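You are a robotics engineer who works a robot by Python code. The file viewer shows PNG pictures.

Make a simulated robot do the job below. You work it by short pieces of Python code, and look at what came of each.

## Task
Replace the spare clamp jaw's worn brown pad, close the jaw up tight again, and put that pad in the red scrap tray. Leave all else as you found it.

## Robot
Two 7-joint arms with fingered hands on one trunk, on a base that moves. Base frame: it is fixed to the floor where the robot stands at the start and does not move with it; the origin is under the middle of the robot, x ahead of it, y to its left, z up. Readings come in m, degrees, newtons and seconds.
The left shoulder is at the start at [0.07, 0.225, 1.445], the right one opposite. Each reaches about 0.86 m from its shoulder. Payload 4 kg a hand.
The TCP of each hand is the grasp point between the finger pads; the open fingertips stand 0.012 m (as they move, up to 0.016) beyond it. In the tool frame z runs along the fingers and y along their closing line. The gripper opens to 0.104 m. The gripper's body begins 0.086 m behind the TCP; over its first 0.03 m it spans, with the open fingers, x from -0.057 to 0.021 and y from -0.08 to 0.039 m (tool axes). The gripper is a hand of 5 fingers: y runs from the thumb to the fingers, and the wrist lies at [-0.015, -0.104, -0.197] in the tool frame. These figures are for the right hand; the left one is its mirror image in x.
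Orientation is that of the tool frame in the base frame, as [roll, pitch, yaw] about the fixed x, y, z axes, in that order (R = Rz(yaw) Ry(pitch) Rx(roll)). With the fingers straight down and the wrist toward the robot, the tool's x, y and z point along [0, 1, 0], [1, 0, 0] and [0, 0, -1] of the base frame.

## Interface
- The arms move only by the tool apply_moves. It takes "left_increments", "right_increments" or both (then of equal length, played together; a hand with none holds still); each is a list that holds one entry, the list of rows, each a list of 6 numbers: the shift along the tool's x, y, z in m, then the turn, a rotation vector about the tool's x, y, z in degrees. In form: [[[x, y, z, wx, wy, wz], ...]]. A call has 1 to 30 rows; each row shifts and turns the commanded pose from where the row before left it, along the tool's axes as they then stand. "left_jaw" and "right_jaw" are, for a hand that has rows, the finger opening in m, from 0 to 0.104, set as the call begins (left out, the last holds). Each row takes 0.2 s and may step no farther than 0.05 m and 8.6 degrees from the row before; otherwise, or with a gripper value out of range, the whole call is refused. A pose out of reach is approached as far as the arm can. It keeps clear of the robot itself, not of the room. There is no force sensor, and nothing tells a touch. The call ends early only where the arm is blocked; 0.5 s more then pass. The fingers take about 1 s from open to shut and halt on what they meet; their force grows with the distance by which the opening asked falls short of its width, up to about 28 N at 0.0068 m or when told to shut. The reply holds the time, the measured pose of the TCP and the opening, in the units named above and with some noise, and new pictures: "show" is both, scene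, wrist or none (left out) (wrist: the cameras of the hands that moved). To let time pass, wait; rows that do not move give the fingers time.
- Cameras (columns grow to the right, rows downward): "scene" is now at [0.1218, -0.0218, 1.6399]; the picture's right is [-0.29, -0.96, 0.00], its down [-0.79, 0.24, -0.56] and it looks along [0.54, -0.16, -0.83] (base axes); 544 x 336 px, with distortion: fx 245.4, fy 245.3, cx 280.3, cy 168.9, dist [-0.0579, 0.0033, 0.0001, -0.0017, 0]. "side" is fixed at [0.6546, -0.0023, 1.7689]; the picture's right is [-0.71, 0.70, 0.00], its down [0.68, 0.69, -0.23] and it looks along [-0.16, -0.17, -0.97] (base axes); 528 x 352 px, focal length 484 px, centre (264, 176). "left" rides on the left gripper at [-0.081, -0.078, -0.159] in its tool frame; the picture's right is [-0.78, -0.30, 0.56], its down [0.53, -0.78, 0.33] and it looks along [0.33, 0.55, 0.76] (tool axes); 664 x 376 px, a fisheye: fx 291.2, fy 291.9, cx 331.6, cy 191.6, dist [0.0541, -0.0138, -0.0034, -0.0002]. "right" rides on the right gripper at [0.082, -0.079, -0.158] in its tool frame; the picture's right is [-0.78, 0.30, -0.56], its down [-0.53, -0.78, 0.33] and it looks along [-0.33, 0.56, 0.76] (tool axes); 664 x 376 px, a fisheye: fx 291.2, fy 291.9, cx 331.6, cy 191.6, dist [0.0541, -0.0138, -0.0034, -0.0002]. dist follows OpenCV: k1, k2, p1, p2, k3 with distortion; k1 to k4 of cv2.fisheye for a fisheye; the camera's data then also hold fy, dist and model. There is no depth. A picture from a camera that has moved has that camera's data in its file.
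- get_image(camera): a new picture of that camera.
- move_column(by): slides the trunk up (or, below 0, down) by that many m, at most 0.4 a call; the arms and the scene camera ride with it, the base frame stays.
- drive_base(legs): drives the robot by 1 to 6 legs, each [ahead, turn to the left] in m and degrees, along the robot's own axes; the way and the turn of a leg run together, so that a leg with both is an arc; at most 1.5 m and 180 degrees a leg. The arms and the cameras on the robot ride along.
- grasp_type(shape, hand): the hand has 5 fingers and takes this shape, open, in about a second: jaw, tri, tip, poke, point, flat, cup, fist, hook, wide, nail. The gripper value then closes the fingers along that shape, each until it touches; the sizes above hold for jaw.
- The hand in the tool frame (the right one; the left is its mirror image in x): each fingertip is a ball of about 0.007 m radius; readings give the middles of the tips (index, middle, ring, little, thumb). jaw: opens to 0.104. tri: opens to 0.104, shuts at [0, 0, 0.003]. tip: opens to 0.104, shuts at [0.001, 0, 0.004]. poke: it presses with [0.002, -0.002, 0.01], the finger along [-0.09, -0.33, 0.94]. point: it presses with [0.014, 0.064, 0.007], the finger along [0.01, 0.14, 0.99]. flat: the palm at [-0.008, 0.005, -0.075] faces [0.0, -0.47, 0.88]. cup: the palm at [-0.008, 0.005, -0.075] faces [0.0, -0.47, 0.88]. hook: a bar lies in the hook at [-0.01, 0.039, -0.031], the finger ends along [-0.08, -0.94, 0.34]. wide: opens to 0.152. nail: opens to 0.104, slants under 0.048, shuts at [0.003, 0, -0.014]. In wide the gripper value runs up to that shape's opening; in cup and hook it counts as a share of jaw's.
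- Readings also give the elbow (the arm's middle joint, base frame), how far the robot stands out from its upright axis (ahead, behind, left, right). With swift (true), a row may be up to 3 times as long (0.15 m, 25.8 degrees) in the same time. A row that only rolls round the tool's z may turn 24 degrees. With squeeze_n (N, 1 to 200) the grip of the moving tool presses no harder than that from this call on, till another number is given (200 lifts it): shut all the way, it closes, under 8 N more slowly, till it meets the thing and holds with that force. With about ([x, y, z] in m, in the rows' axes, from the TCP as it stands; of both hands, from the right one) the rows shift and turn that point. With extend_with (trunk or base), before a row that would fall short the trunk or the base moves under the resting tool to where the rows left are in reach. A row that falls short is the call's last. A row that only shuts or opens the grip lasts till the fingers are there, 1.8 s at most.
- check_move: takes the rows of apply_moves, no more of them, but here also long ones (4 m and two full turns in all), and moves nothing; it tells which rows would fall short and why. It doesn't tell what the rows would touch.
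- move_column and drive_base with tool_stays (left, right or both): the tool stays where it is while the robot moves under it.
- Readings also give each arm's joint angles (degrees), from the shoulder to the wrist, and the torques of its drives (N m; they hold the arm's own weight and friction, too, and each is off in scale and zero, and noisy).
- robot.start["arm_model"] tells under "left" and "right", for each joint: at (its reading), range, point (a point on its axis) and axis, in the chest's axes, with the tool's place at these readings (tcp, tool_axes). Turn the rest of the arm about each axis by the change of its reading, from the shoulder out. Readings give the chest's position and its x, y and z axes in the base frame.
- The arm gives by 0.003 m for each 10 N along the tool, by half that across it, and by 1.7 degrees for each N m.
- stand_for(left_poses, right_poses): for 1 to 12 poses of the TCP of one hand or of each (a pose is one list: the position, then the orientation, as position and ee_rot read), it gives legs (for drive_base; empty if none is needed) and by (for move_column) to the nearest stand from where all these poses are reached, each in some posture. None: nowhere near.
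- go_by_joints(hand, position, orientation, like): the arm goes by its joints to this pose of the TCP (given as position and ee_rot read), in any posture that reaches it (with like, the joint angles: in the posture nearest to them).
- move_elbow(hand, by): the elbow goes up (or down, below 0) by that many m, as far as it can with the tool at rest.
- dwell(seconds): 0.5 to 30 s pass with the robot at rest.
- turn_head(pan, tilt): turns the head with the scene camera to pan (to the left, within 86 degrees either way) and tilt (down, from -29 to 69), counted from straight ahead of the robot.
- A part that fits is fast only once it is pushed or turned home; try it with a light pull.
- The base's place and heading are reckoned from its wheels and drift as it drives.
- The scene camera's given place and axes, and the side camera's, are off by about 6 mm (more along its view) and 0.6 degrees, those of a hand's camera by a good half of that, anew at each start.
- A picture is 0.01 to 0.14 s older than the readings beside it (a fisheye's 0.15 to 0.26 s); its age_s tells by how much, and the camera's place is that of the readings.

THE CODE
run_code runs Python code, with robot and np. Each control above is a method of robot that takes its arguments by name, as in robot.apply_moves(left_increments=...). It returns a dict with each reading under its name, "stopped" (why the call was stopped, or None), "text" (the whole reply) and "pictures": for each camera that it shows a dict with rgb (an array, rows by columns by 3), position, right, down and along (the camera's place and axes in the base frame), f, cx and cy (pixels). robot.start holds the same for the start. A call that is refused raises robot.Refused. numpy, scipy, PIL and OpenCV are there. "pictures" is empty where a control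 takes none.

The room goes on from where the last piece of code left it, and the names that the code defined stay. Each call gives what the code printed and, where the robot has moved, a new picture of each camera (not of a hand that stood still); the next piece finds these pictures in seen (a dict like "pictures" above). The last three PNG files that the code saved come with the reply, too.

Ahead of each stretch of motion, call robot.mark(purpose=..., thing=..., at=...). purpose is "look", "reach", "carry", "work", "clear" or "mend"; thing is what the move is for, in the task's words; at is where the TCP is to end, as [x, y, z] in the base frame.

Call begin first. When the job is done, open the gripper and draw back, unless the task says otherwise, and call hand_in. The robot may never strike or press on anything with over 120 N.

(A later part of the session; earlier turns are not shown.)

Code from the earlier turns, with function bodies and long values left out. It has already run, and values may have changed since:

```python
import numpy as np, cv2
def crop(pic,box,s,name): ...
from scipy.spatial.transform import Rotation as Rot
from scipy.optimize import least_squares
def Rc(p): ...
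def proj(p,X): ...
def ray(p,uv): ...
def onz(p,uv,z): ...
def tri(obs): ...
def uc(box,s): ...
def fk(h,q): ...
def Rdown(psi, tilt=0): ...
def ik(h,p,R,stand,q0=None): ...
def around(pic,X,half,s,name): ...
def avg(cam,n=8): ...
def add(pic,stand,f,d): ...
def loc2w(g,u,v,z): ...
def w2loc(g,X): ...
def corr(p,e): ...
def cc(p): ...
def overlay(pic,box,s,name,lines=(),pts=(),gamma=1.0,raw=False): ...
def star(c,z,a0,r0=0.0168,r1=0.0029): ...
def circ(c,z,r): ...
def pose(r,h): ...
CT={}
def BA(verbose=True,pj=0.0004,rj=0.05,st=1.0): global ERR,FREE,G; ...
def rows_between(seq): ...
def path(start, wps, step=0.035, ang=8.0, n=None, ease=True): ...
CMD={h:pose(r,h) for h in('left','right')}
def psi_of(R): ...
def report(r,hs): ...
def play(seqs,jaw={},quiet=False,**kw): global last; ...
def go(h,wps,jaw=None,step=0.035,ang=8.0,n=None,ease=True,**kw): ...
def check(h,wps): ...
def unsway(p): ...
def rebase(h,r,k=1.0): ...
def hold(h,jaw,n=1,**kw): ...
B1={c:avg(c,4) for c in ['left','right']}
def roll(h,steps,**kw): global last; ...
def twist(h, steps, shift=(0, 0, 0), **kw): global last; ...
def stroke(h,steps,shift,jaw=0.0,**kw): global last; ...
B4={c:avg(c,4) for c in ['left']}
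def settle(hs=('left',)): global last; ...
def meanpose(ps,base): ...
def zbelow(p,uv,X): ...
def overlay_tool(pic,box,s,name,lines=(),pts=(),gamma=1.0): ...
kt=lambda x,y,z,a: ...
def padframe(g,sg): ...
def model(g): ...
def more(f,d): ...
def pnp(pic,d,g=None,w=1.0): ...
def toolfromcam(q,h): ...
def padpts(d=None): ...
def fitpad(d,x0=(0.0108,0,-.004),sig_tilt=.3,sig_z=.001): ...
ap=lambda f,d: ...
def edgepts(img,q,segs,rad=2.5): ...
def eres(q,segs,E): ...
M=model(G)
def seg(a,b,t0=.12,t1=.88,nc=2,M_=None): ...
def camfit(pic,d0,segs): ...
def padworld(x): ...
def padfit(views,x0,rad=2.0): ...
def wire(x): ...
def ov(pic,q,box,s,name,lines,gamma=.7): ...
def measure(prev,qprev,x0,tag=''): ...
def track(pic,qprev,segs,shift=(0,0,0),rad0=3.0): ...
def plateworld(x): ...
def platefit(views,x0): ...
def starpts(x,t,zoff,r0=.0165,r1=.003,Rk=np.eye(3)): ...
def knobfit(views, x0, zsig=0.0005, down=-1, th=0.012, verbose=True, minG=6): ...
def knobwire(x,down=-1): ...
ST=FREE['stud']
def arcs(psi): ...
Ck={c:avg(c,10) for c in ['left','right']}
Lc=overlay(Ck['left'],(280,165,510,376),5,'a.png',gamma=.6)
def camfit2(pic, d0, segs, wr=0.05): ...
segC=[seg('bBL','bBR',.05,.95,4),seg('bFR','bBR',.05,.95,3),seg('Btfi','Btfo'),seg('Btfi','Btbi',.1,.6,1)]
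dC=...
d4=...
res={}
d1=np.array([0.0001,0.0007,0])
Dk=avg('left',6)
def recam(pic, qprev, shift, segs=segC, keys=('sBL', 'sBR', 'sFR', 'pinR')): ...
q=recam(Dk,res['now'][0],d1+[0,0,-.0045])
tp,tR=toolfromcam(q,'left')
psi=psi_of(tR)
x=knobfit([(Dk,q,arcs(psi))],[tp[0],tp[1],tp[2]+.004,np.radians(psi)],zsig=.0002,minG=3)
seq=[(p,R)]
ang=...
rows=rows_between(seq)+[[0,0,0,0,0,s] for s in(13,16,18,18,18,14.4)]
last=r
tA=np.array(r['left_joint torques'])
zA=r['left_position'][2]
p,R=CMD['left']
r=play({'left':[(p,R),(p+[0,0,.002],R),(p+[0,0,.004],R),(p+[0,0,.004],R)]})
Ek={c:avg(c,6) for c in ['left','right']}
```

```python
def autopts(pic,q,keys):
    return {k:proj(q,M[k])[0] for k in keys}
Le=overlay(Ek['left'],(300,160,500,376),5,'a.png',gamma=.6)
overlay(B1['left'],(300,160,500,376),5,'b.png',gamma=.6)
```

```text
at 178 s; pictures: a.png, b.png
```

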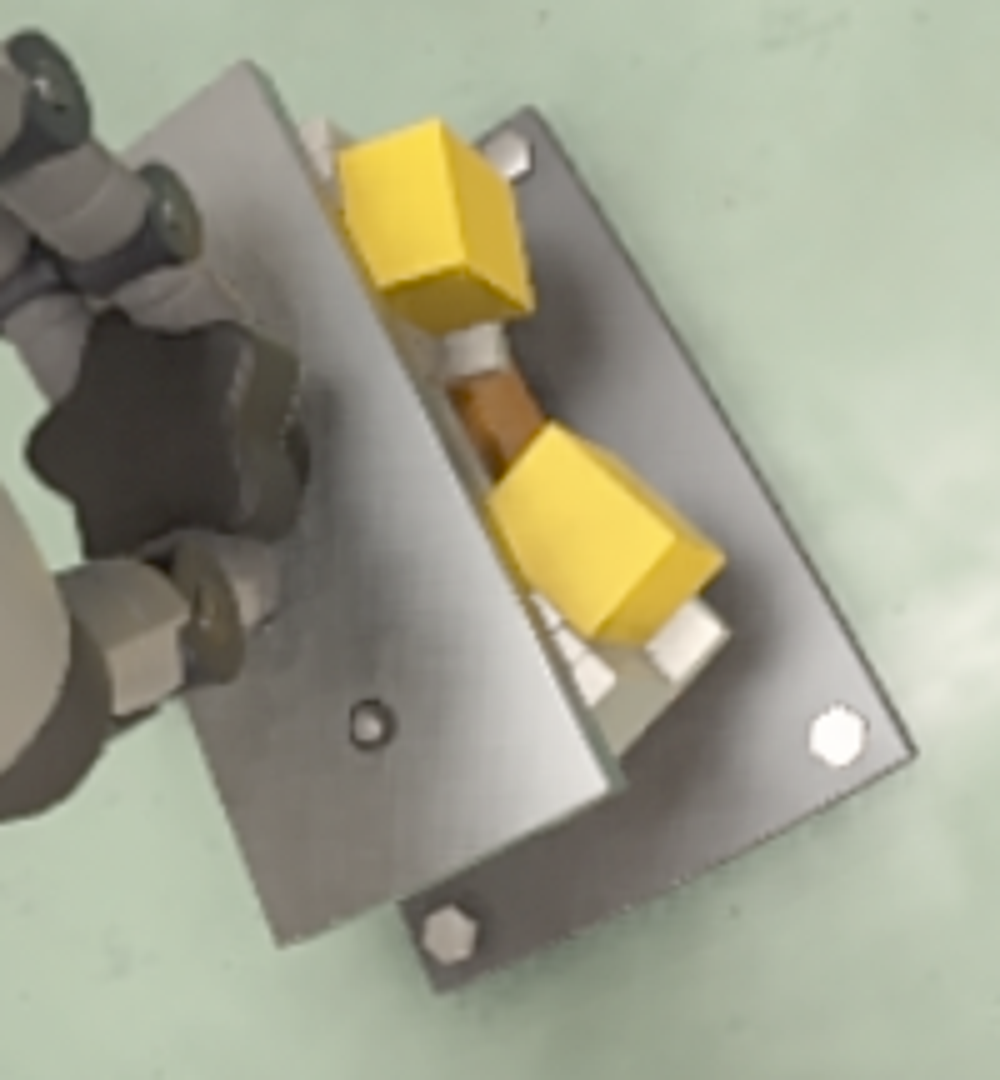

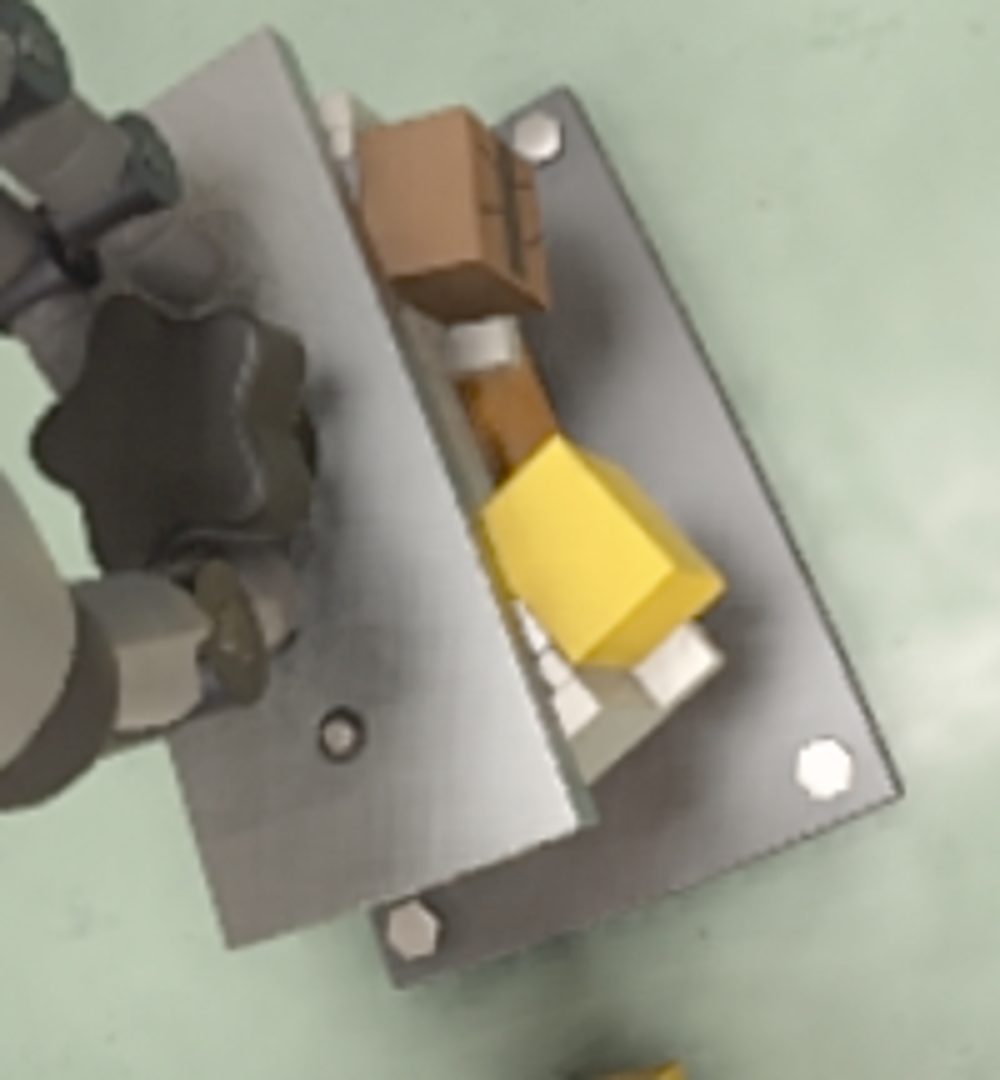

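```python
segE=[seg('bFR','bFL',.05,.95,4),seg('bFL','bBL',.05,.95,3),seg('Ytfi','Ytbi'),seg('Ybfi','Ybfo'),seg('Ytfo','Ytbo')]
dE=ap(Le,dict(sFL=(837,736),sBL=(449,934),pinL=(371,724),bFR=(528,105),bFL=(917,751),bBL=(438,994),Ytfi=(552,421),Ytfo=(675,539),Ytbo=(590,637),Ybfo=(725,558),Btfo=(440,119),Bbfi=(535,309)))
d1_=ap(Le,dict(sFL=(825,768),sBL=(413,929),sFR=(536,136),pinL=(340,735),bFR=(562,85),bFL=(903,790),bBL=(397,990),Ytfi=(558,434),Ytfo=(675,566),Ytbo=(577,664),Ybfo=(725,585),Btfo=(466,105),Bbfi=(549,307)))
def knobz(pic,q,z0,fixxy=None):
    tp,tR=toolfromcam(q,'left'); psi=psi_of(tR); out=[]
    for z in (z0-.002,z0+.002):
        x=knobfit([(pic,q,arcs(psi))],[tp[0],tp[1],z,np.radians(psi)],zsig=.00002,minG=3,verbose=False); out.append(x)
    a,b=out; d=(b[:2]-a[:2]); c=ST[:2] if fixxy is None else fixxy; t=(c-a[:2])@d/(d@d); x=a+t*(b-a)
    print('tool',tp.round(4),'psi %.1f'%psi,'knob top on axis z %.4f'%x[2],'side miss mm',((x[:2]-c)*1e3).round(2),'lobe %.1f'%np.degrees(x[3])); return x
q1=camfit2(B1['left'],d1_,segE); x1=knobz(B1['left'],q1,.978)
qE=camfit2(Ek['left'],dE,segE); xE=knobz(Ek['left'],qE,.984)
ov(Ek['left'],qE,(285,195,385,295),10,'a.png',knobwire(xE),gamma=.5);ov(B1['left'],q1,(285,195,385,295),10,'b.png',knobwire(x1),gamma=.5)
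```

```text
pts [-0.3 -0.3 -0.   0.1 -0.3 -0.   0.3 -0.   0.2 -0.2 -0.6  0.5 -0.5 -0.4
 -0.1  0.2  0.2  0.1 -0.4 -0.6  0.  -0.4 -0.2 -0.   0.   0.5] edges [ 1.3 -0.6 -0.7 -0.7 -0.4  0.3 -0.6 -0.2 -0.1  0.   0.1 -0.1  0.1]
tool [ 0.703  -0.0608  0.9724] psi -98.6 knob top on axis z 0.9794 side miss mm [-0.06 -0.04] lobe -100.4
pts [ 0.2 -0.2  0.2 -0.  -0.5  0.4  0.6 -0.2 -0.5  0.7 -0.3  0.1  0.2  0.2
  0.3 -0.6 -0.4 -0.2  0.1 -0.3 -0.1  0.  -0.1  0.6] edges [ 0.9  1.  -1.  -0.9 -0.6  1.2  0.3 -0.3 -0.2 -0.1 -0.1  0.1  0.1]
tool [ 0.7005 -0.0594  0.9798] psi -103.6 knob top on axis z 0.9839 side miss mm [0.14 0.08] lobe -105.9
at 178 s; pictures: a.png, b.png
```

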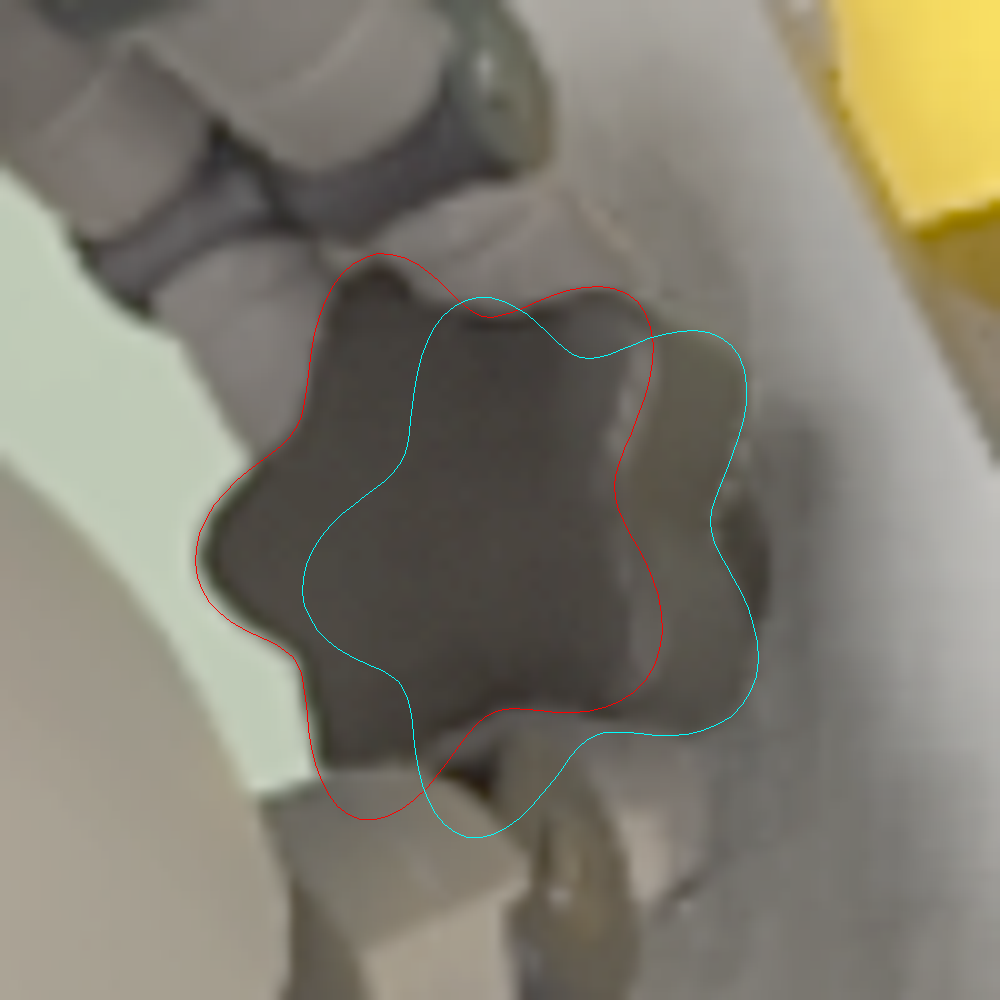

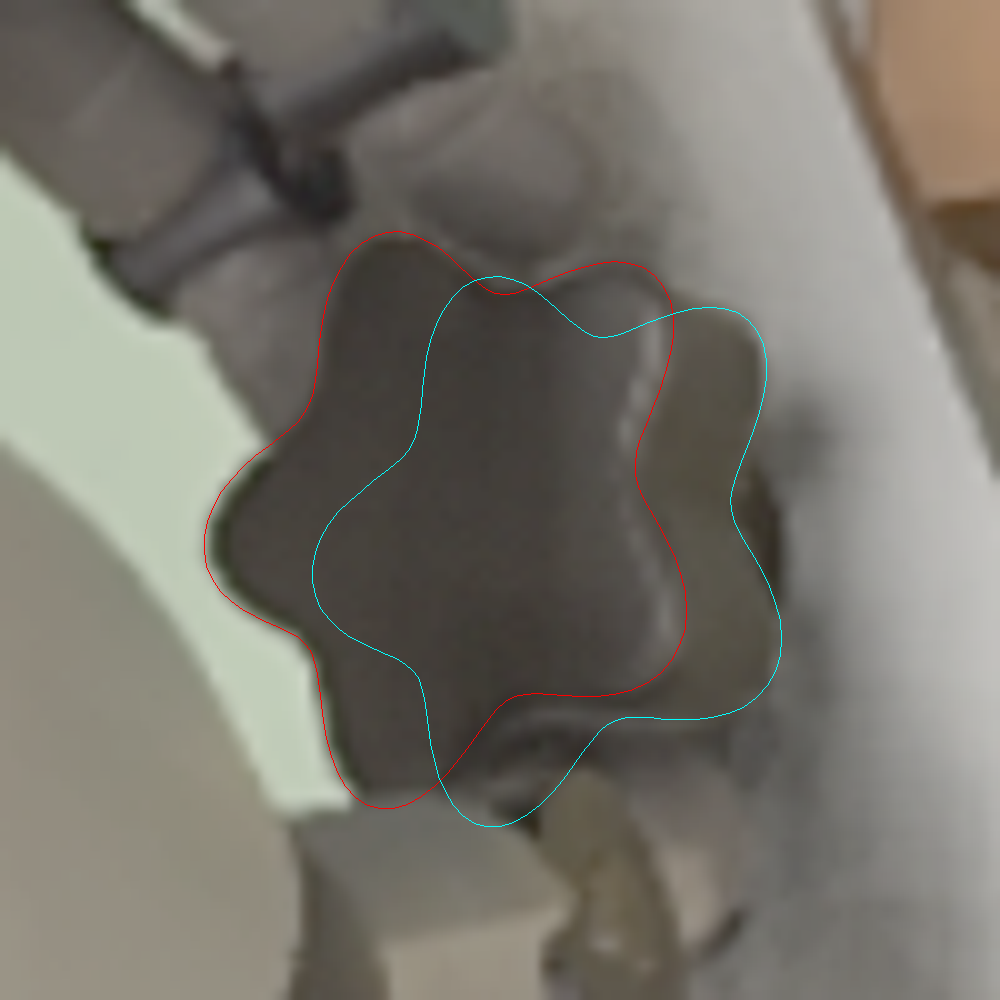

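```python
nt=1
UP=[8,20,24,24,24,24,20]; DN=[-8,-16,-22,-22,-22,-22,-20,-12]
def lobe_in_tool():
    pic=avg('left',2); c=cc(CT['left'])
    # mirror the tool frame so that z is up
    q=dict(c); F_=np.diag([1,-1,-1.]); q['position']=F_@c['position']; q['right'],q['down'],q['along']=Rc(c)@F_
    x=knobfit([(pic,q,arcs(-90))],[0,0,.004,np.radians(-90)],zsig=.0002,minG=3,verbose=False)
    return np.degrees(x[3])+90,x[:3],pic
for i in range(4):
    r=stroke('left',UP,(0,0,-0.0025 if nt==1 else 0),jaw=0.052)
    if r['stopped']: break
    r=stroke('left',DN,(0,0,-0.0005)); nt+=1
    lag,xx,pic=lobe_in_tool(); print('stroke',nt,'lobe lag %.1f'%lag,xx.round(4))
    if r['stopped'] or abs(psi_of(pose(r,'left')[1])+104)>1.5 or lag>8: break
overlay(pic,(300,160,500,376),5,'a.png',gamma=.6)
```

```text
left t 181.2 pos [ 0.6998 -0.0588  0.9794] psi 40.1 err mm [-1.   1.5  0.2] rot [-0.3 -0.3  0.1] w 0.0532 stop None
[[-0.0098, 0.0343, 0.0038], [0.0078, 0.034, 0.0039], [-0.0001, -0.0342, 0.0028]] [12.96, -5.48, 4.47, 2.36, -0.76, -0.53, 0.04] [0.5602, 0.1812, 1.2593]
left t 185.7 pos [ 0.7025 -0.0571  0.9783] psi -104.2 err mm [ 1.7  3.2 -0.4] rot [ 0.2 -0.1 -0.2] w 0.0216 stop None
[[-0.0101, 0.0187, 0.0025], [0.0105, 0.0175, 0.003], [0.0004, -0.0169, 0.0022]] [16.32, -2.89, 5.48, -0.3, 0.56, 0.51, 0.08] [0.6159, 0.1979, 1.4111]
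stroke 2 lobe lag 4.8 [ 0.0006 -0.0031  0.0042]
left t 188.8 pos [ 0.7011 -0.0592  0.9796] psi 40.1 err mm [0.3 1.1 0.9] rot [ 0.2 -0.4  0.1] w 0.0526 stop None
[[-0.008, 0.0323, 0.0028], [0.0075, 0.0335, 0.004], [-0.0003, -0.034, 0.0028]] [13.45, -4.83, 4.46, 2.53, -0.66, -0.64, -0.02] [0.5582, 0.1775, 1.2593]
left t 193.1 pos [ 0.7015 -0.0586  0.9785] psi -103.8 err mm [0.7 1.7 0.3] rot [ 0.1 -0.2  0.2] w 0.0219 stop None
[[-0.0088, 0.0176, 0.0037], [0.0105, 0.0171, 0.0027], [-0.0009, -0.0164, 0.0017]] [16.37, -1.97, 5.09, -0.29, 0.39, 0.7, 0.11] [0.6167, 0.2027, 1.4134]
stroke 3 lobe lag 3.5 [ 0.0001 -0.0031  0.0043]
left t 196.2 pos [ 0.7011 -0.0594  0.9767] psi 40.1 err mm [ 0.3  0.9 -1.5] rot [-0.1 -0.2  0.1] w 0.0522 stop None
[[-0.0089, 0.033, 0.004], [0.0088, 0.0326, 0.003], [0.0006, -0.0341, 0.0027]] [13.15, -5.12, 4.86, 2.45, -0.59, -0.52, 0.01] [0.5596, 0.1798, 1.2604]
left t 200.3 pos [ 0.7019 -0.0589  0.9776] psi -103.9 err mm [ 1.1  1.4 -0.1] rot [ 0.3 -0.4  0.1] w 0.0219 stop None
[[-0.0098, 0.0168, 0.003], [0.01, 0.0166, 0.0024], [-0.0002, -0.0177, 0.0013]] [16.0, -2.75, 5.46, -1.09, 0.45, 0.66, 0.06] [0.619, 0.2011, 1.41]
stroke 4 lobe lag 2.5 [ 0.0006 -0.0028  0.0041]
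left t 203.2 pos [ 0.6992 -0.0592  0.978 ] psi 40.3 err mm [-1.6  1.1  0.3] rot [-0.2 -0.3  0.3] w 0.0525 stop None
[[-0.0085, 0.033, 0.0043], [0.0091, 0.0329, 0.0045], [0.0005, -0.0338, 0.0038]] [13.23, -5.5, 4.62, 2.51, -0.81, -0.59, 0.04] [0.5575, 0.1847, 1.2597]
left t 207.7 pos [ 0.7029 -0.0586  0.9768] psi -103.9 err mm [ 2.1  1.7 -0.4] rot [-0.2 -0.3  0.1] w 0.0229 stop None
[[-0.0093, 0.021, 0.0026], [0.0096, 0.0171, 0.003], [-0.0012, -0.0169, 0.002]] [14.75, -2.38, 4.37, 0.18, 0.29, 1.06, 0.12] [0.6156, 0.2057, 1.4084]
stroke 5 lobe lag 2.1 [-0.0006 -0.0026  0.0042]
at 208 s; pictures: scene, left, side, a.png
```

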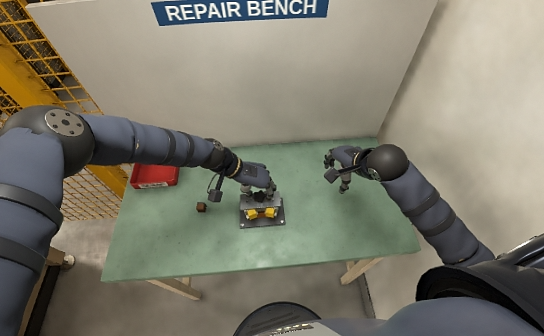

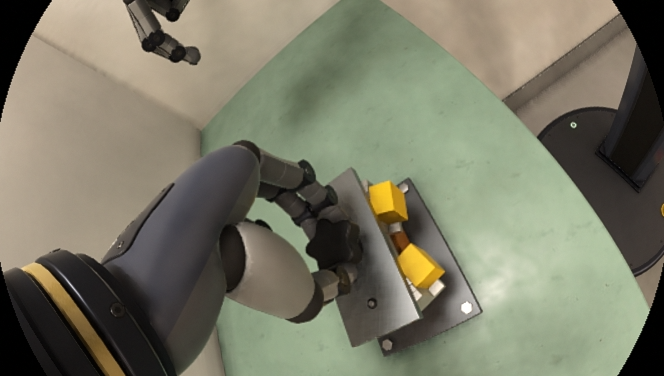

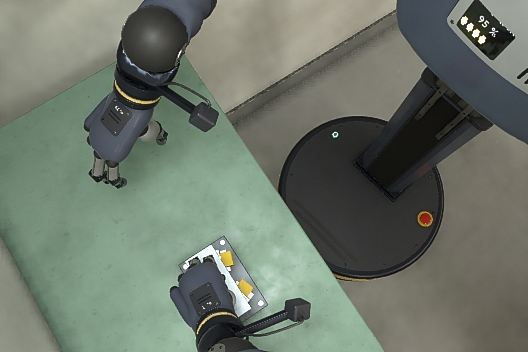

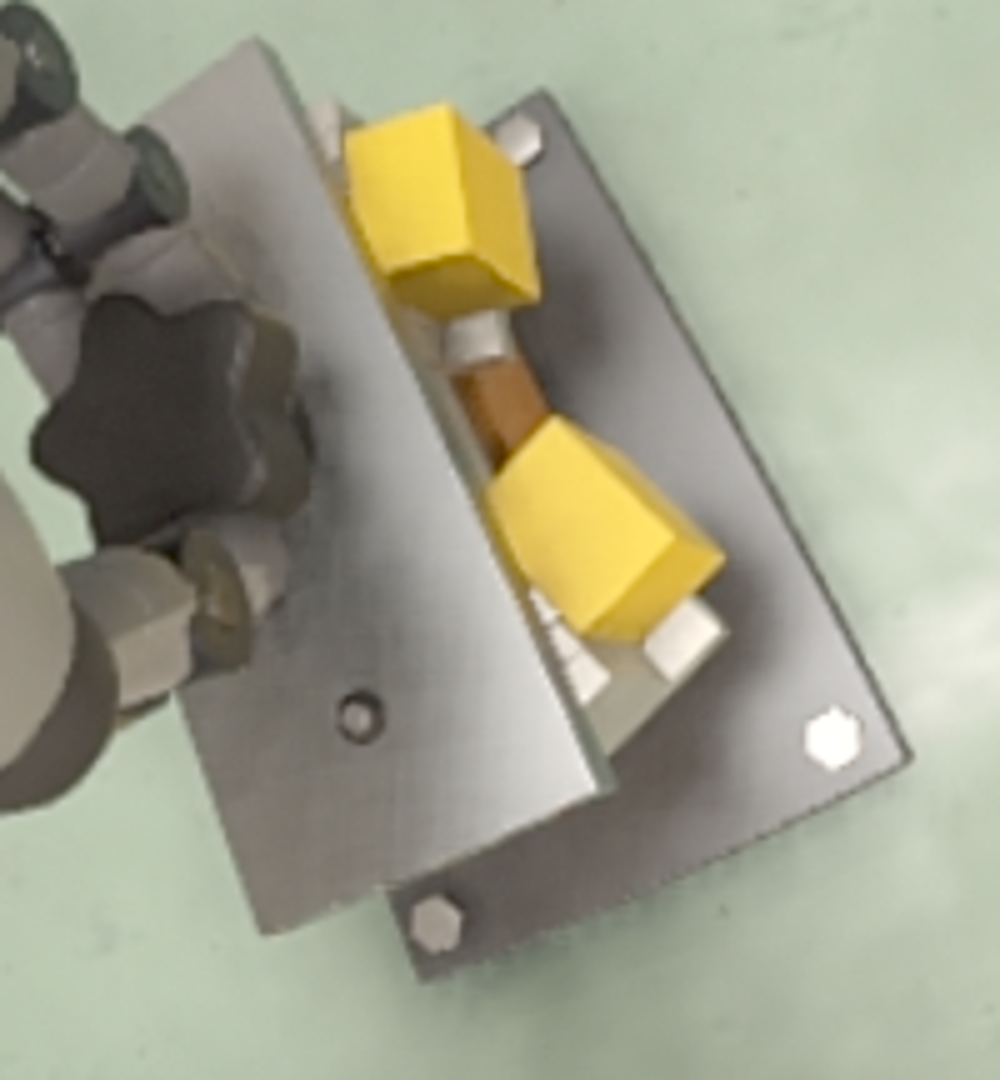

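```python
for i in range(4):
    r=stroke('left',UP,(0,-0.0013,0) if i==0 else (0,0,0),jaw=0.052)
    if r['stopped']: break
    r=stroke('left',DN,(0,0,-0.0005)); nt+=1
    lag,xx,pic=lobe_in_tool(); print('stroke',nt,'lobe lag %.1f'%lag,xx.round(4))
    if r['stopped'] or abs(psi_of(pose(r,'left')[1])+104)>1.5 or lag>8: break
pic=avg('left',6)
overlay(pic,(300,160,500,376),5,'a.png',gamma=.6)
```

```text
left t 210.6 pos [ 0.7005 -0.06    0.978 ] psi 40.2 err mm [-0.3  1.6  0.8] rot [ 0.1 -0.2  0.2] w 0.0522 stop None
[[-0.0091, 0.0337, 0.0035], [0.0089, 0.0331, 0.004], [0.0003, -0.0332, 0.0033]] [12.7, -5.24, 4.56, 2.97, -0.71, -0.6, 0.0] [0.5545, 0.179, 1.2539]
left t 215.2 pos [ 0.7032 -0.0581  0.9761] psi -104.2 err mm [ 2.4  3.5 -0.6] rot [-0.  -0.4 -0.2] w 0.0208 stop None
[[-0.0101, 0.018, 0.0028], [0.0106, 0.0174, 0.0039], [0.0001, -0.0169, 0.0018]] [16.78, -2.51, 5.24, -0.04, 0.51, 0.97, 0.17] [0.6153, 0.2017, 1.4081]
stroke 6 lobe lag 3.3 [ 0.0006 -0.0031  0.0042]
left t 218.1 pos [ 0.699  -0.0603  0.9771] psi 40.0 err mm [-1.8  1.3  0.4] rot [ 0.3 -0.2 -0. ] w 0.0531 stop None
[[-0.0079, 0.0331, 0.0042], [0.009, 0.0329, 0.0039], [-0.0001, -0.0354, 0.0024]] [12.91, -5.59, 4.59, 2.65, -0.79, -0.46, 0.06] [0.5535, 0.1797, 1.2522]
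left t 222.9 pos [ 0.7035 -0.0571  0.9748] psi -103.9 err mm [ 2.7  4.5 -1.4] rot [ 0.  -0.6  0.1] w 0.0225 stop None
[[-0.0087, 0.0193, 0.0028], [0.0102, 0.0186, 0.002], [-0.001, -0.0159, 0.0021]] [15.85, -4.25, 6.71, -0.95, 0.75, 0.37, 0.0] [0.6152, 0.2055, 1.4096]
stroke 7 lobe lag -4.7 [-0.0026  0.0005  0.0079]
left t 225.8 pos [ 0.6992 -0.0597  0.9768] psi 40.1 err mm [-1.6  1.9  0.6] rot [ 0.1 -0.1  0.1] w 0.0524 stop None
[[-0.0093, 0.0328, 0.0032], [0.0071, 0.0333, 0.0036], [0.0005, -0.0347, 0.0033]] [13.04, -5.54, 4.62, 2.46, -0.75, -0.68, 0.03] [0.5538, 0.1791, 1.2532]
left t 230.2 pos [ 0.7017 -0.0586  0.9748] psi -104.1 err mm [ 0.9  3.  -0.9] rot [ 0.1 -0.1 -0.1] w 0.0225 stop None
[[-0.0094, 0.0178, 0.0035], [0.0092, 0.0198, 0.0026], [-0.0008, -0.0159, 0.0016]] [16.44, -2.96, 5.53, -0.65, 0.54, 0.56, 0.05] [0.615, 0.2016, 1.4078]
stroke 8 lobe lag 0.1 [ 0.0011 -0.0029  0.0041]
left t 233.1 pos [ 0.6999 -0.0608  0.9756] psi 40.4 err mm [-0.9  0.8 -0.1] rot [-0.  -0.1  0.4] w 0.0519 stop None
[[-0.0091, 0.0339, 0.0034], [0.0097, 0.0327, 0.0039], [0.0005, -0.0337, 0.0036]] [13.48, -5.4, 4.76, 2.63, -0.76, -0.68, 0.05] [0.5523, 0.1791, 1.2531]
left t 237.7 pos [ 0.7017 -0.0571  0.9752] psi -104.2 err mm [ 0.9  4.5 -0. ] rot [-0.2 -0.4 -0.2] w 0.0211 stop None
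[[-0.0102, 0.0171, 0.0027], [0.0088, 0.0177, 0.0025], [0.0002, -0.0167, 0.0026]] [16.23, -3.29, 5.46, -0.34, 0.53, 0.72, 0.1] [0.6153, 0.2025, 1.4049]
stroke 9 lobe lag -0.5 [ 0.0008 -0.003   0.0043]
at 238 s; pictures: scene, side, a.png
```

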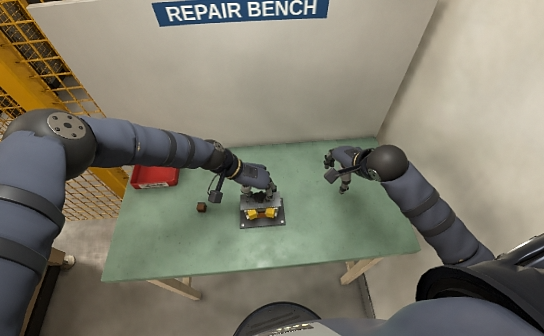

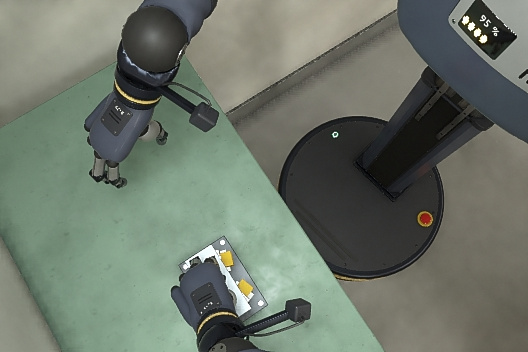

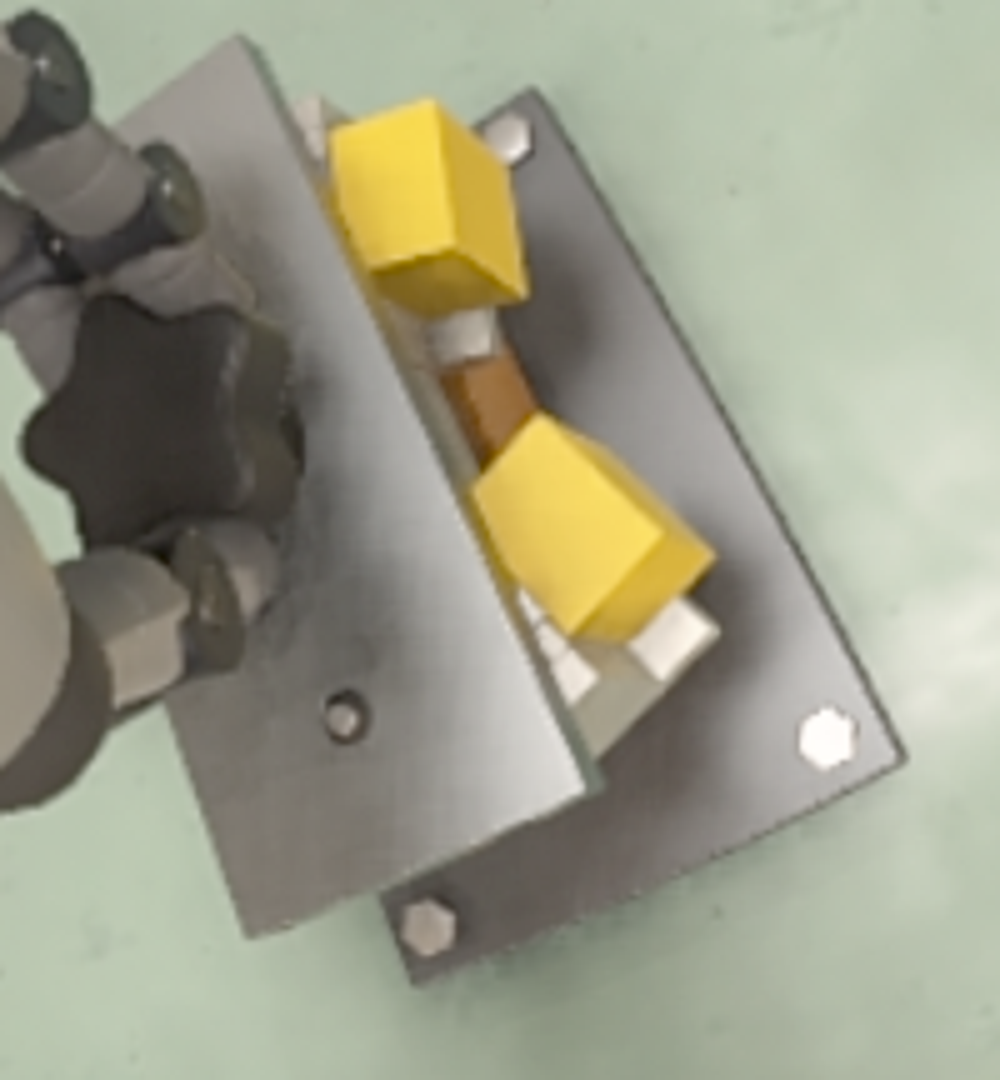

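```python
d9=ap(Le,dict(sFL=(828,737),sBL=(429,926),pinL=(343,718),bFR=(530,87),bFL=(907,759),bBL=(414,986),Ytfi=(539,412),Ytfo=(665,535),Ytbo=(571,636),Ybfo=(716,555),Btfo=(432,98),Bbfi=(528,297)))
q9=camfit2(pic,d9,segE); x9=knobz(pic,q9,.98)
print('above tight mm',(x9[2]-x1[2])*1e3,'drop per stroke',(xE[2]-x9[2])/8*1e3)
```

```text
pts [ 0.2 -0.1  0.3 -0.2 -0.2  0.4  1.  -1.1 -0.  -0.   0.3 -0.   0.2  0.1
 -0.4 -0.2 -0.4 -0.4  0.  -0.3  0.2 -0.1  0.1 -0.1] edges [ 0.3  0.5  0.5  0.6 -0.7  1.  -0.4 -0.2 -0.  -0.2 -0.2 -0.1 -0. ]
tool [ 0.7012 -0.0584  0.9737] psi -101.8 knob top on axis z 0.9794 side miss mm [-0.17 -0.11] lobe -102.7
above tight mm -0.008918819704661907 drop per stroke 0.5720301542380957
at 238 s; pictures: none, as the robot has not moved
```

```python
r=stroke('left',UP,(0.0005,0,0),jaw=0.052)
def part(steps,first=False):
    r=(stroke if first else (lambda h,s,sh:twist(h,s,sh)))('left',steps,(0,0,0))
    lag,xx,pic=lobe_in_tool(); e=psi_of(pose(r,'left')[1])-psi_of(CMD['left'][1])
    print('   >>> cmd psi %.0f'%psi_of(CMD['left'][1]),'psi err %.1f'%e,'lobe lag %.1f'%lag,xx.round(4)); return e,lag,pic
for i in range(4):
    e,lag,pic=part([-8,-10,-10,-8],i==0)
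    if last['stopped'] or e>0.8 or lag>8: break
overlay(pic,(270,170,420,320),7,'a.png',gamma=.5)
```

```text
left t 240.6 pos [ 0.7007 -0.0607  0.9757] psi 40.1 err mm [-0.6  0.9  0.5] rot [ 0.2 -0.2  0.1] w 0.0527 stop None
[[-0.0092, 0.0329, 0.0029], [0.0091, 0.033, 0.0034], [-0.0002, -0.0341, 0.0032]] [13.11, -5.65, 5.04, 2.75, -0.66, -0.68, -0.02] [0.5529, 0.1783, 1.2529]
left t 243.3 pos [ 0.6978 -0.0604  0.9739] psi 4.0 err mm [-3.5  1.2 -1.3] rot [ 0.  -0.1  0. ] w 0.0256 stop None
[[-0.0086, 0.0192, 0.0024], [0.01, 0.0209, 0.0021], [-0.0013, -0.0169, 0.0022]] [15.65, -4.09, 6.92, 2.77, -1.62, 0.16, 0.12] [0.5627, 0.2441, 1.263]
   >>> cmd psi 4 psi err -0.0 lobe lag 1.2 [-0.0031  0.0013  0.0109]
left t 244.5 pos [ 0.6997 -0.0591  0.9735] psi -31.9 err mm [-1.6  2.5 -1.7] rot [ 0.1 -0.1  0.1] w 0.0251 stop None
[[-0.0086, 0.0192, 0.0024], [0.0107, 0.0203, 0.0037], [0.025, -0.0042, -0.0649], [0.0373, -0.0046, -0.0714], [-0.0013, -0.0169, 0.0022]] [17.72, -3.28, 8.43, 2.08, -1.41, 0.74, 0.08]
   >>> cmd psi -32 psi err 0.1 lobe lag 1.6 [-0.0008 -0.0011  0.0075]
left t 245.8 pos [ 0.7003 -0.0585  0.9739] psi -67.8 err mm [-1.   3.1 -1.3] rot [ 0.2 -0.3  0.2] w 0.0246 stop None
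[[-0.0104, 0.0183, 0.0031], [0.0102, 0.0182, 0.0037], [0.0246, -0.0046, -0.065], [0.0373, -0.0046, -0.0714], [-0.0005, -0.0168, 0.0014]] [18.16, -4.4, 8.56, 0.11, -0.27, 1.83, 0.09]
   >>> cmd psi -68 psi err 0.2 lobe lag 0.1 [-0.0009 -0.0013  0.0074]
left t 248.0 pos [ 0.702  -0.0587  0.9748] psi -103.6 err mm [ 0.7  2.9 -0.4] rot [ 0.3 -0.8  0.4] w 0.0242 stop None
[[-0.0103, 0.0193, 0.0024], [0.01, 0.0184, 0.0019], [0.0246, -0.0046, -0.065], [0.0373, -0.0046, -0.0714], [0.0003, -0.0165, 0.002]] [16.37, -6.46, 7.17, 4.65, 1.21, 1.01, 0.01]
   >>> cmd psi -104 psi err 0.4 lobe lag 0.6 [-0.002  -0.0011  0.0078]
at 248 s; pictures: scene, left, side, a.png
```

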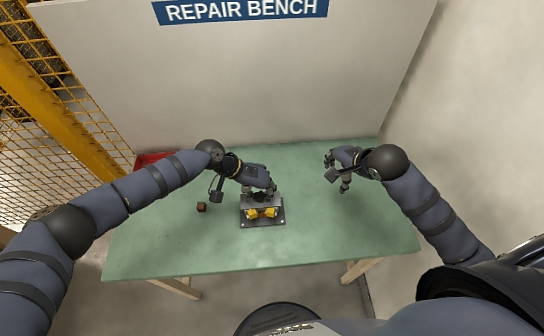

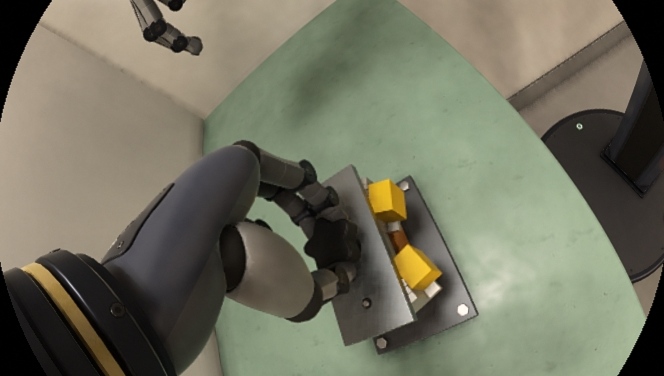

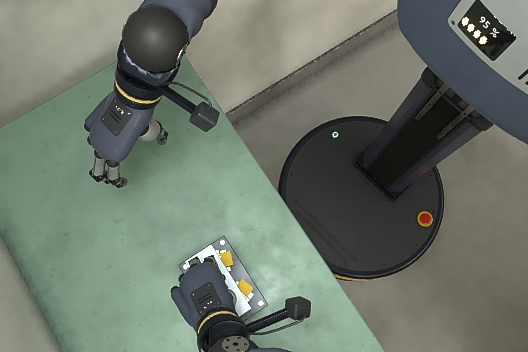

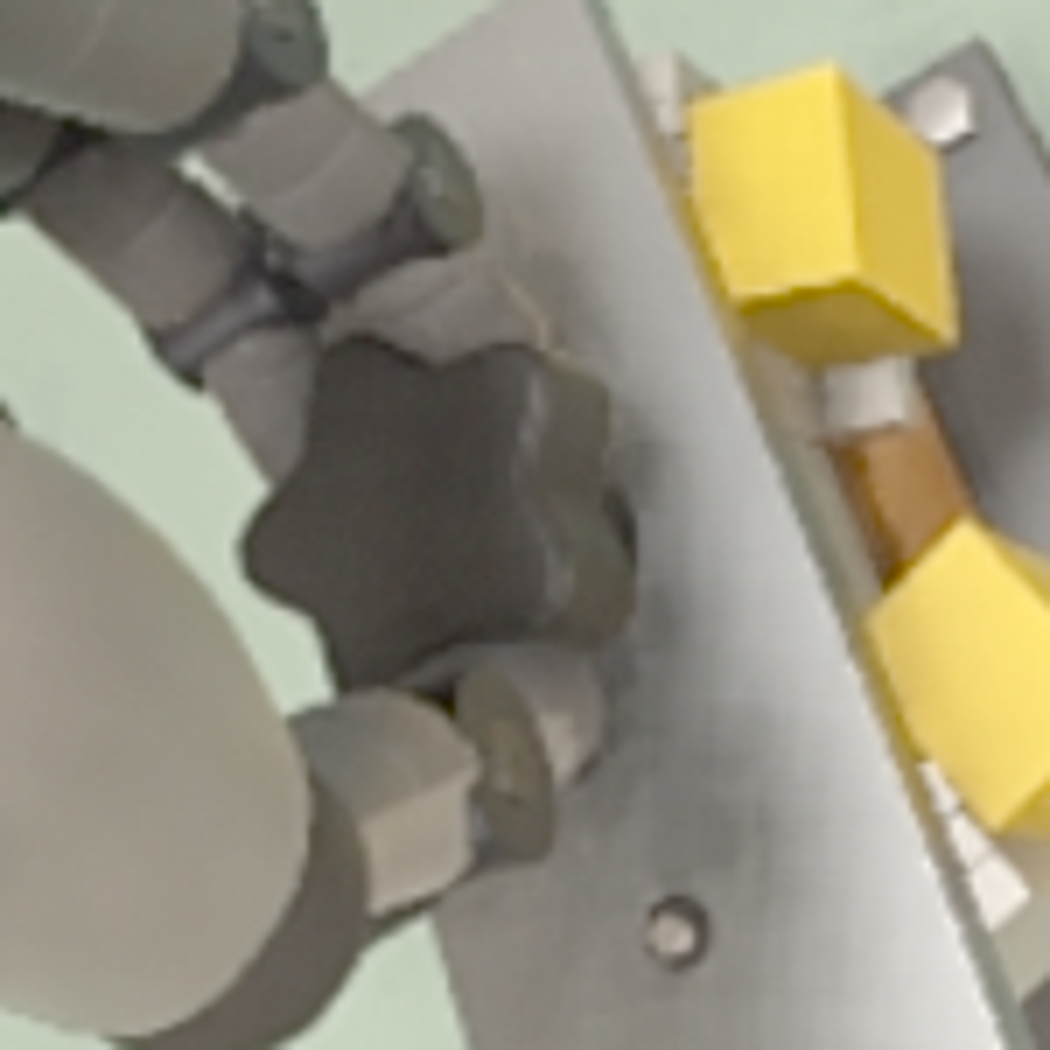

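```python
nt=10
r=stroke('left',UP,(0,0,-0.0005),jaw=0.052)
for i in range(6):
    e,lag,pic=part([-8,-8,-8],i==0)
    if last['stopped'] or e>0.8 or lag>7: break
overlay(pic,(270,170,420,320),7,'a.png',gamma=.5)
```

```text
left t 251.2 pos [ 0.7013 -0.0606  0.9738] psi 40.0 err mm [ 0.   1.  -0.9] rot [-0.2 -0.4  0. ] w 0.0514 stop None
[[-0.0088, 0.0336, 0.0037], [0.0093, 0.0337, 0.004], [0.0004, -0.0344, 0.0024]] [12.29, -7.37, 3.38, 4.85, -0.68, -0.49, 0.02] [0.4944, 0.1712, 1.1906]
left t 253.9 pos [ 0.7003 -0.0607  0.9743] psi 15.9 err mm [-1.   0.9 -0.4] rot [ 0.2 -0.2 -0.1] w 0.0235 stop None
[[-0.0089, 0.0174, 0.0043], [0.0088, 0.0216, 0.0035], [-0.0013, -0.0198, 0.0017]] [14.13, -6.06, 4.97, 4.95, -1.24, -0.04, 0.04] [0.5143, 0.2252, 1.2034]
   >>> cmd psi 16 psi err -0.1 lobe lag 2.2 [ 0.002  -0.0015  0.0042]
left t 255.1 pos [ 0.6987 -0.0604  0.9741] psi -7.6 err mm [-2.6  1.2 -0.6] rot [-0.2 -0.2  0.4] w 0.0223 stop None
[[-0.0104, 0.0156, 0.0045], [0.0083, 0.0201, 0.003], [0.0255, -0.0055, -0.0639], [0.0368, -0.0057, -0.0698], [-0.0018, -0.0185, 0.002]] [14.37, -5.15, 6.0, 4.67, -1.21, 0.51, -0.03]
   >>> cmd psi -8 psi err 0.4 lobe lag 4.9 [ 0.0009 -0.002   0.0046]
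left t 256.2 pos [ 0.7005 -0.0596  0.9742] psi -31.5 err mm [-0.8  2.  -0.5] rot [ 0.  -0.4  0.5] w 0.0219 stop None
[[-0.0086, 0.0165, 0.0042], [0.0102, 0.0189, 0.0034], [0.0255, -0.0055, -0.0639], [0.0368, -0.0057, -0.0698], [-0.0051, -0.0182, 0.0022]] [14.27, -4.98, 6.54, 5.17, -0.67, 1.45, -0.09]
   >>> cmd psi -32 psi err 0.5 lobe lag 16.2 [-0.0003 -0.001   0.0046]
at 256 s; pictures: scene, left, side, a.png
```

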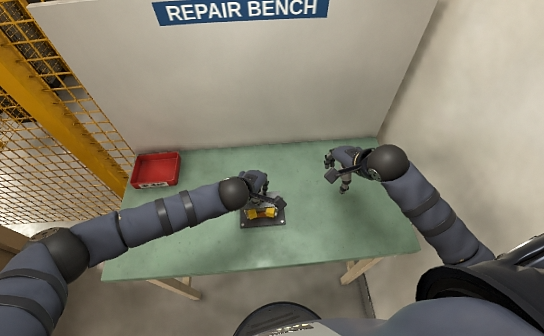

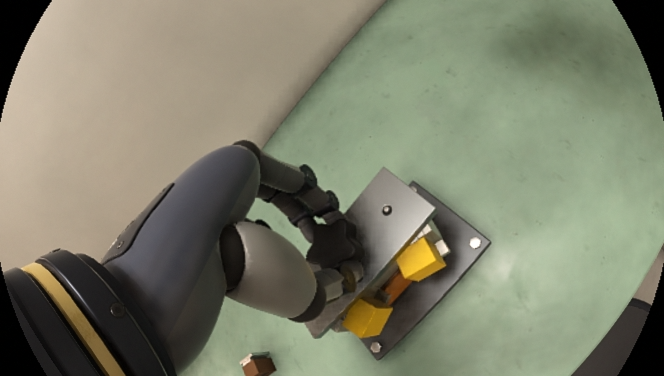

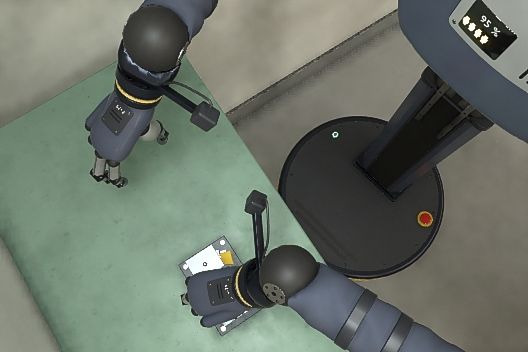

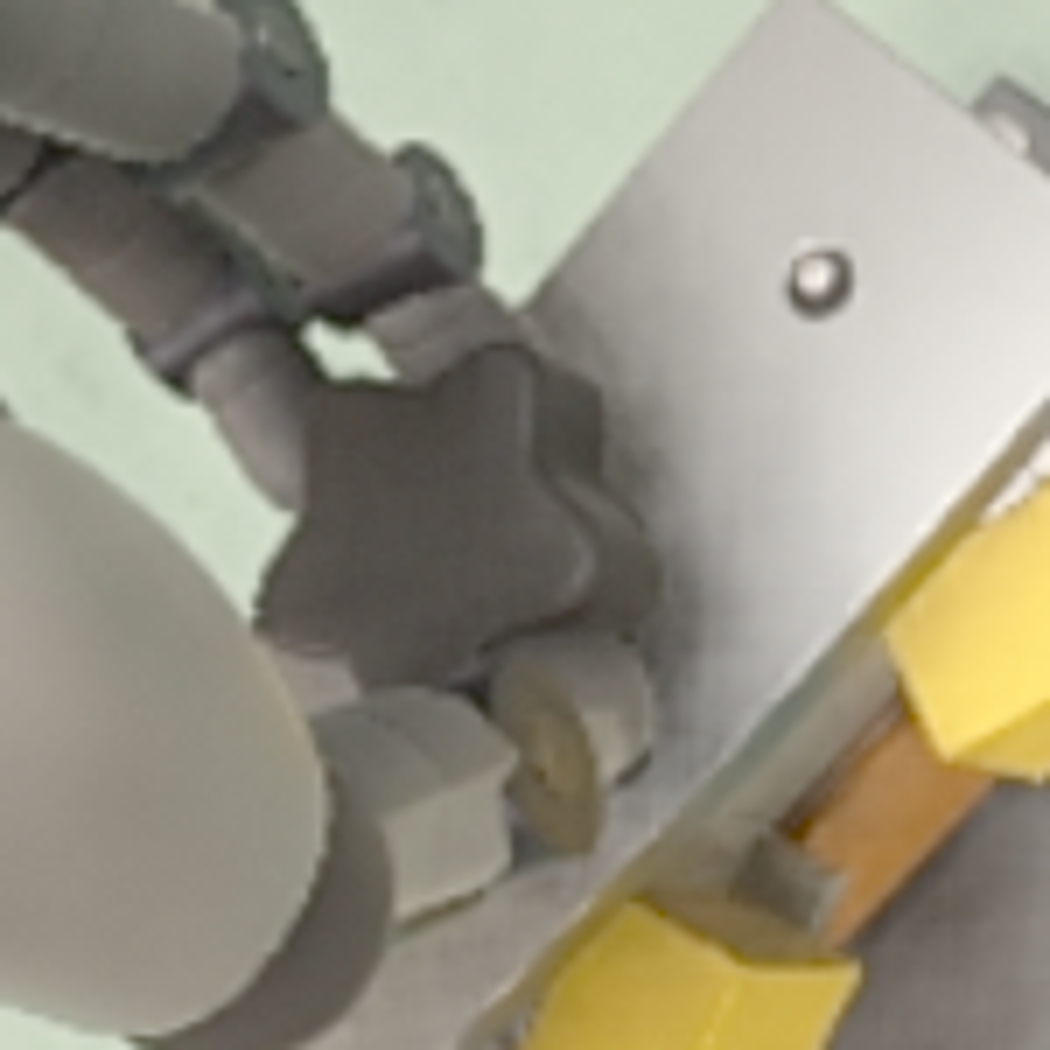

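```python
def lobe2(guess):
    pic=avg('left',3); c=cc(CT['left'])
    q=dict(c); F_=np.diag([1,-1,-1.]); q['position']=F_@c['position']; q['right'],q['down'],q['along']=Rc(c)@F_
    x=knobfit([(pic,q,arcs(-90))],[0,-.001,.0042,np.radians(-90+guess)],zsig=.00001,minG=3,verbose=False)
    return np.degrees(x[3])+90,x,pic,q
r=settle(); lag,xx,pic,q=lobe2(16); ps=psi_of(pose(r,'left')[1]); print('lobe heading %.1f lag %.1f'%(ps+lag,lag),r['left_joint torques']); h0=ps+lag
r=twist('left',[-5,-5]); r=settle(); lag,xx,pic,q=lobe2(lag+6); ps=psi_of(pose(r,'left')[1]); print('lobe heading %.1f lag %.1f'%(ps+lag,lag),r['left_joint torques'],r['left_gripper_width'])
ov(pic,q,(270,170,420,320),7,'a.png',knobwire(xx),gamma=.5)
```

```text
left t 256.8 pos [ 0.7004 -0.0597  0.9743] psi -31.4 err mm [-0.9  1.9 -0.4] rot [ 0.  -0.4  0.6] w 0.0219 stop None
lobe heading -16.5 lag 14.9 [13.85, -5.06, 6.92, 5.22, -0.88, 1.18, -0.07]
left t 257.7 pos [ 0.7005 -0.0608  0.9728] psi -41.2 err mm [-0.8  0.8 -1.9] rot [ 0.2 -0.3  0.8] w 0.0212 stop None
[[-0.0084, 0.0153, 0.0042], [0.0101, 0.0193, 0.0036], [0.0255, -0.0055, -0.0639], [0.0368, -0.0057, -0.0698], [0.0025, -0.0174, 0.0021]] [15.95, -3.16, 7.35, 3.74, -0.98, 1.1, -0.2]
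left t 258.2 pos [ 0.7006 -0.0609  0.9728] psi -41.4 err mm [-0.7  0.7 -1.9] rot [-0.1 -0.4  0.6] w 0.0212 stop None
lobe heading -33.0 lag 8.4 [16.03, -3.12, 7.22, 3.92, -0.95, 0.92, -0.21] 0.0212
at 258 s; pictures: scene, left, side, a.png
```

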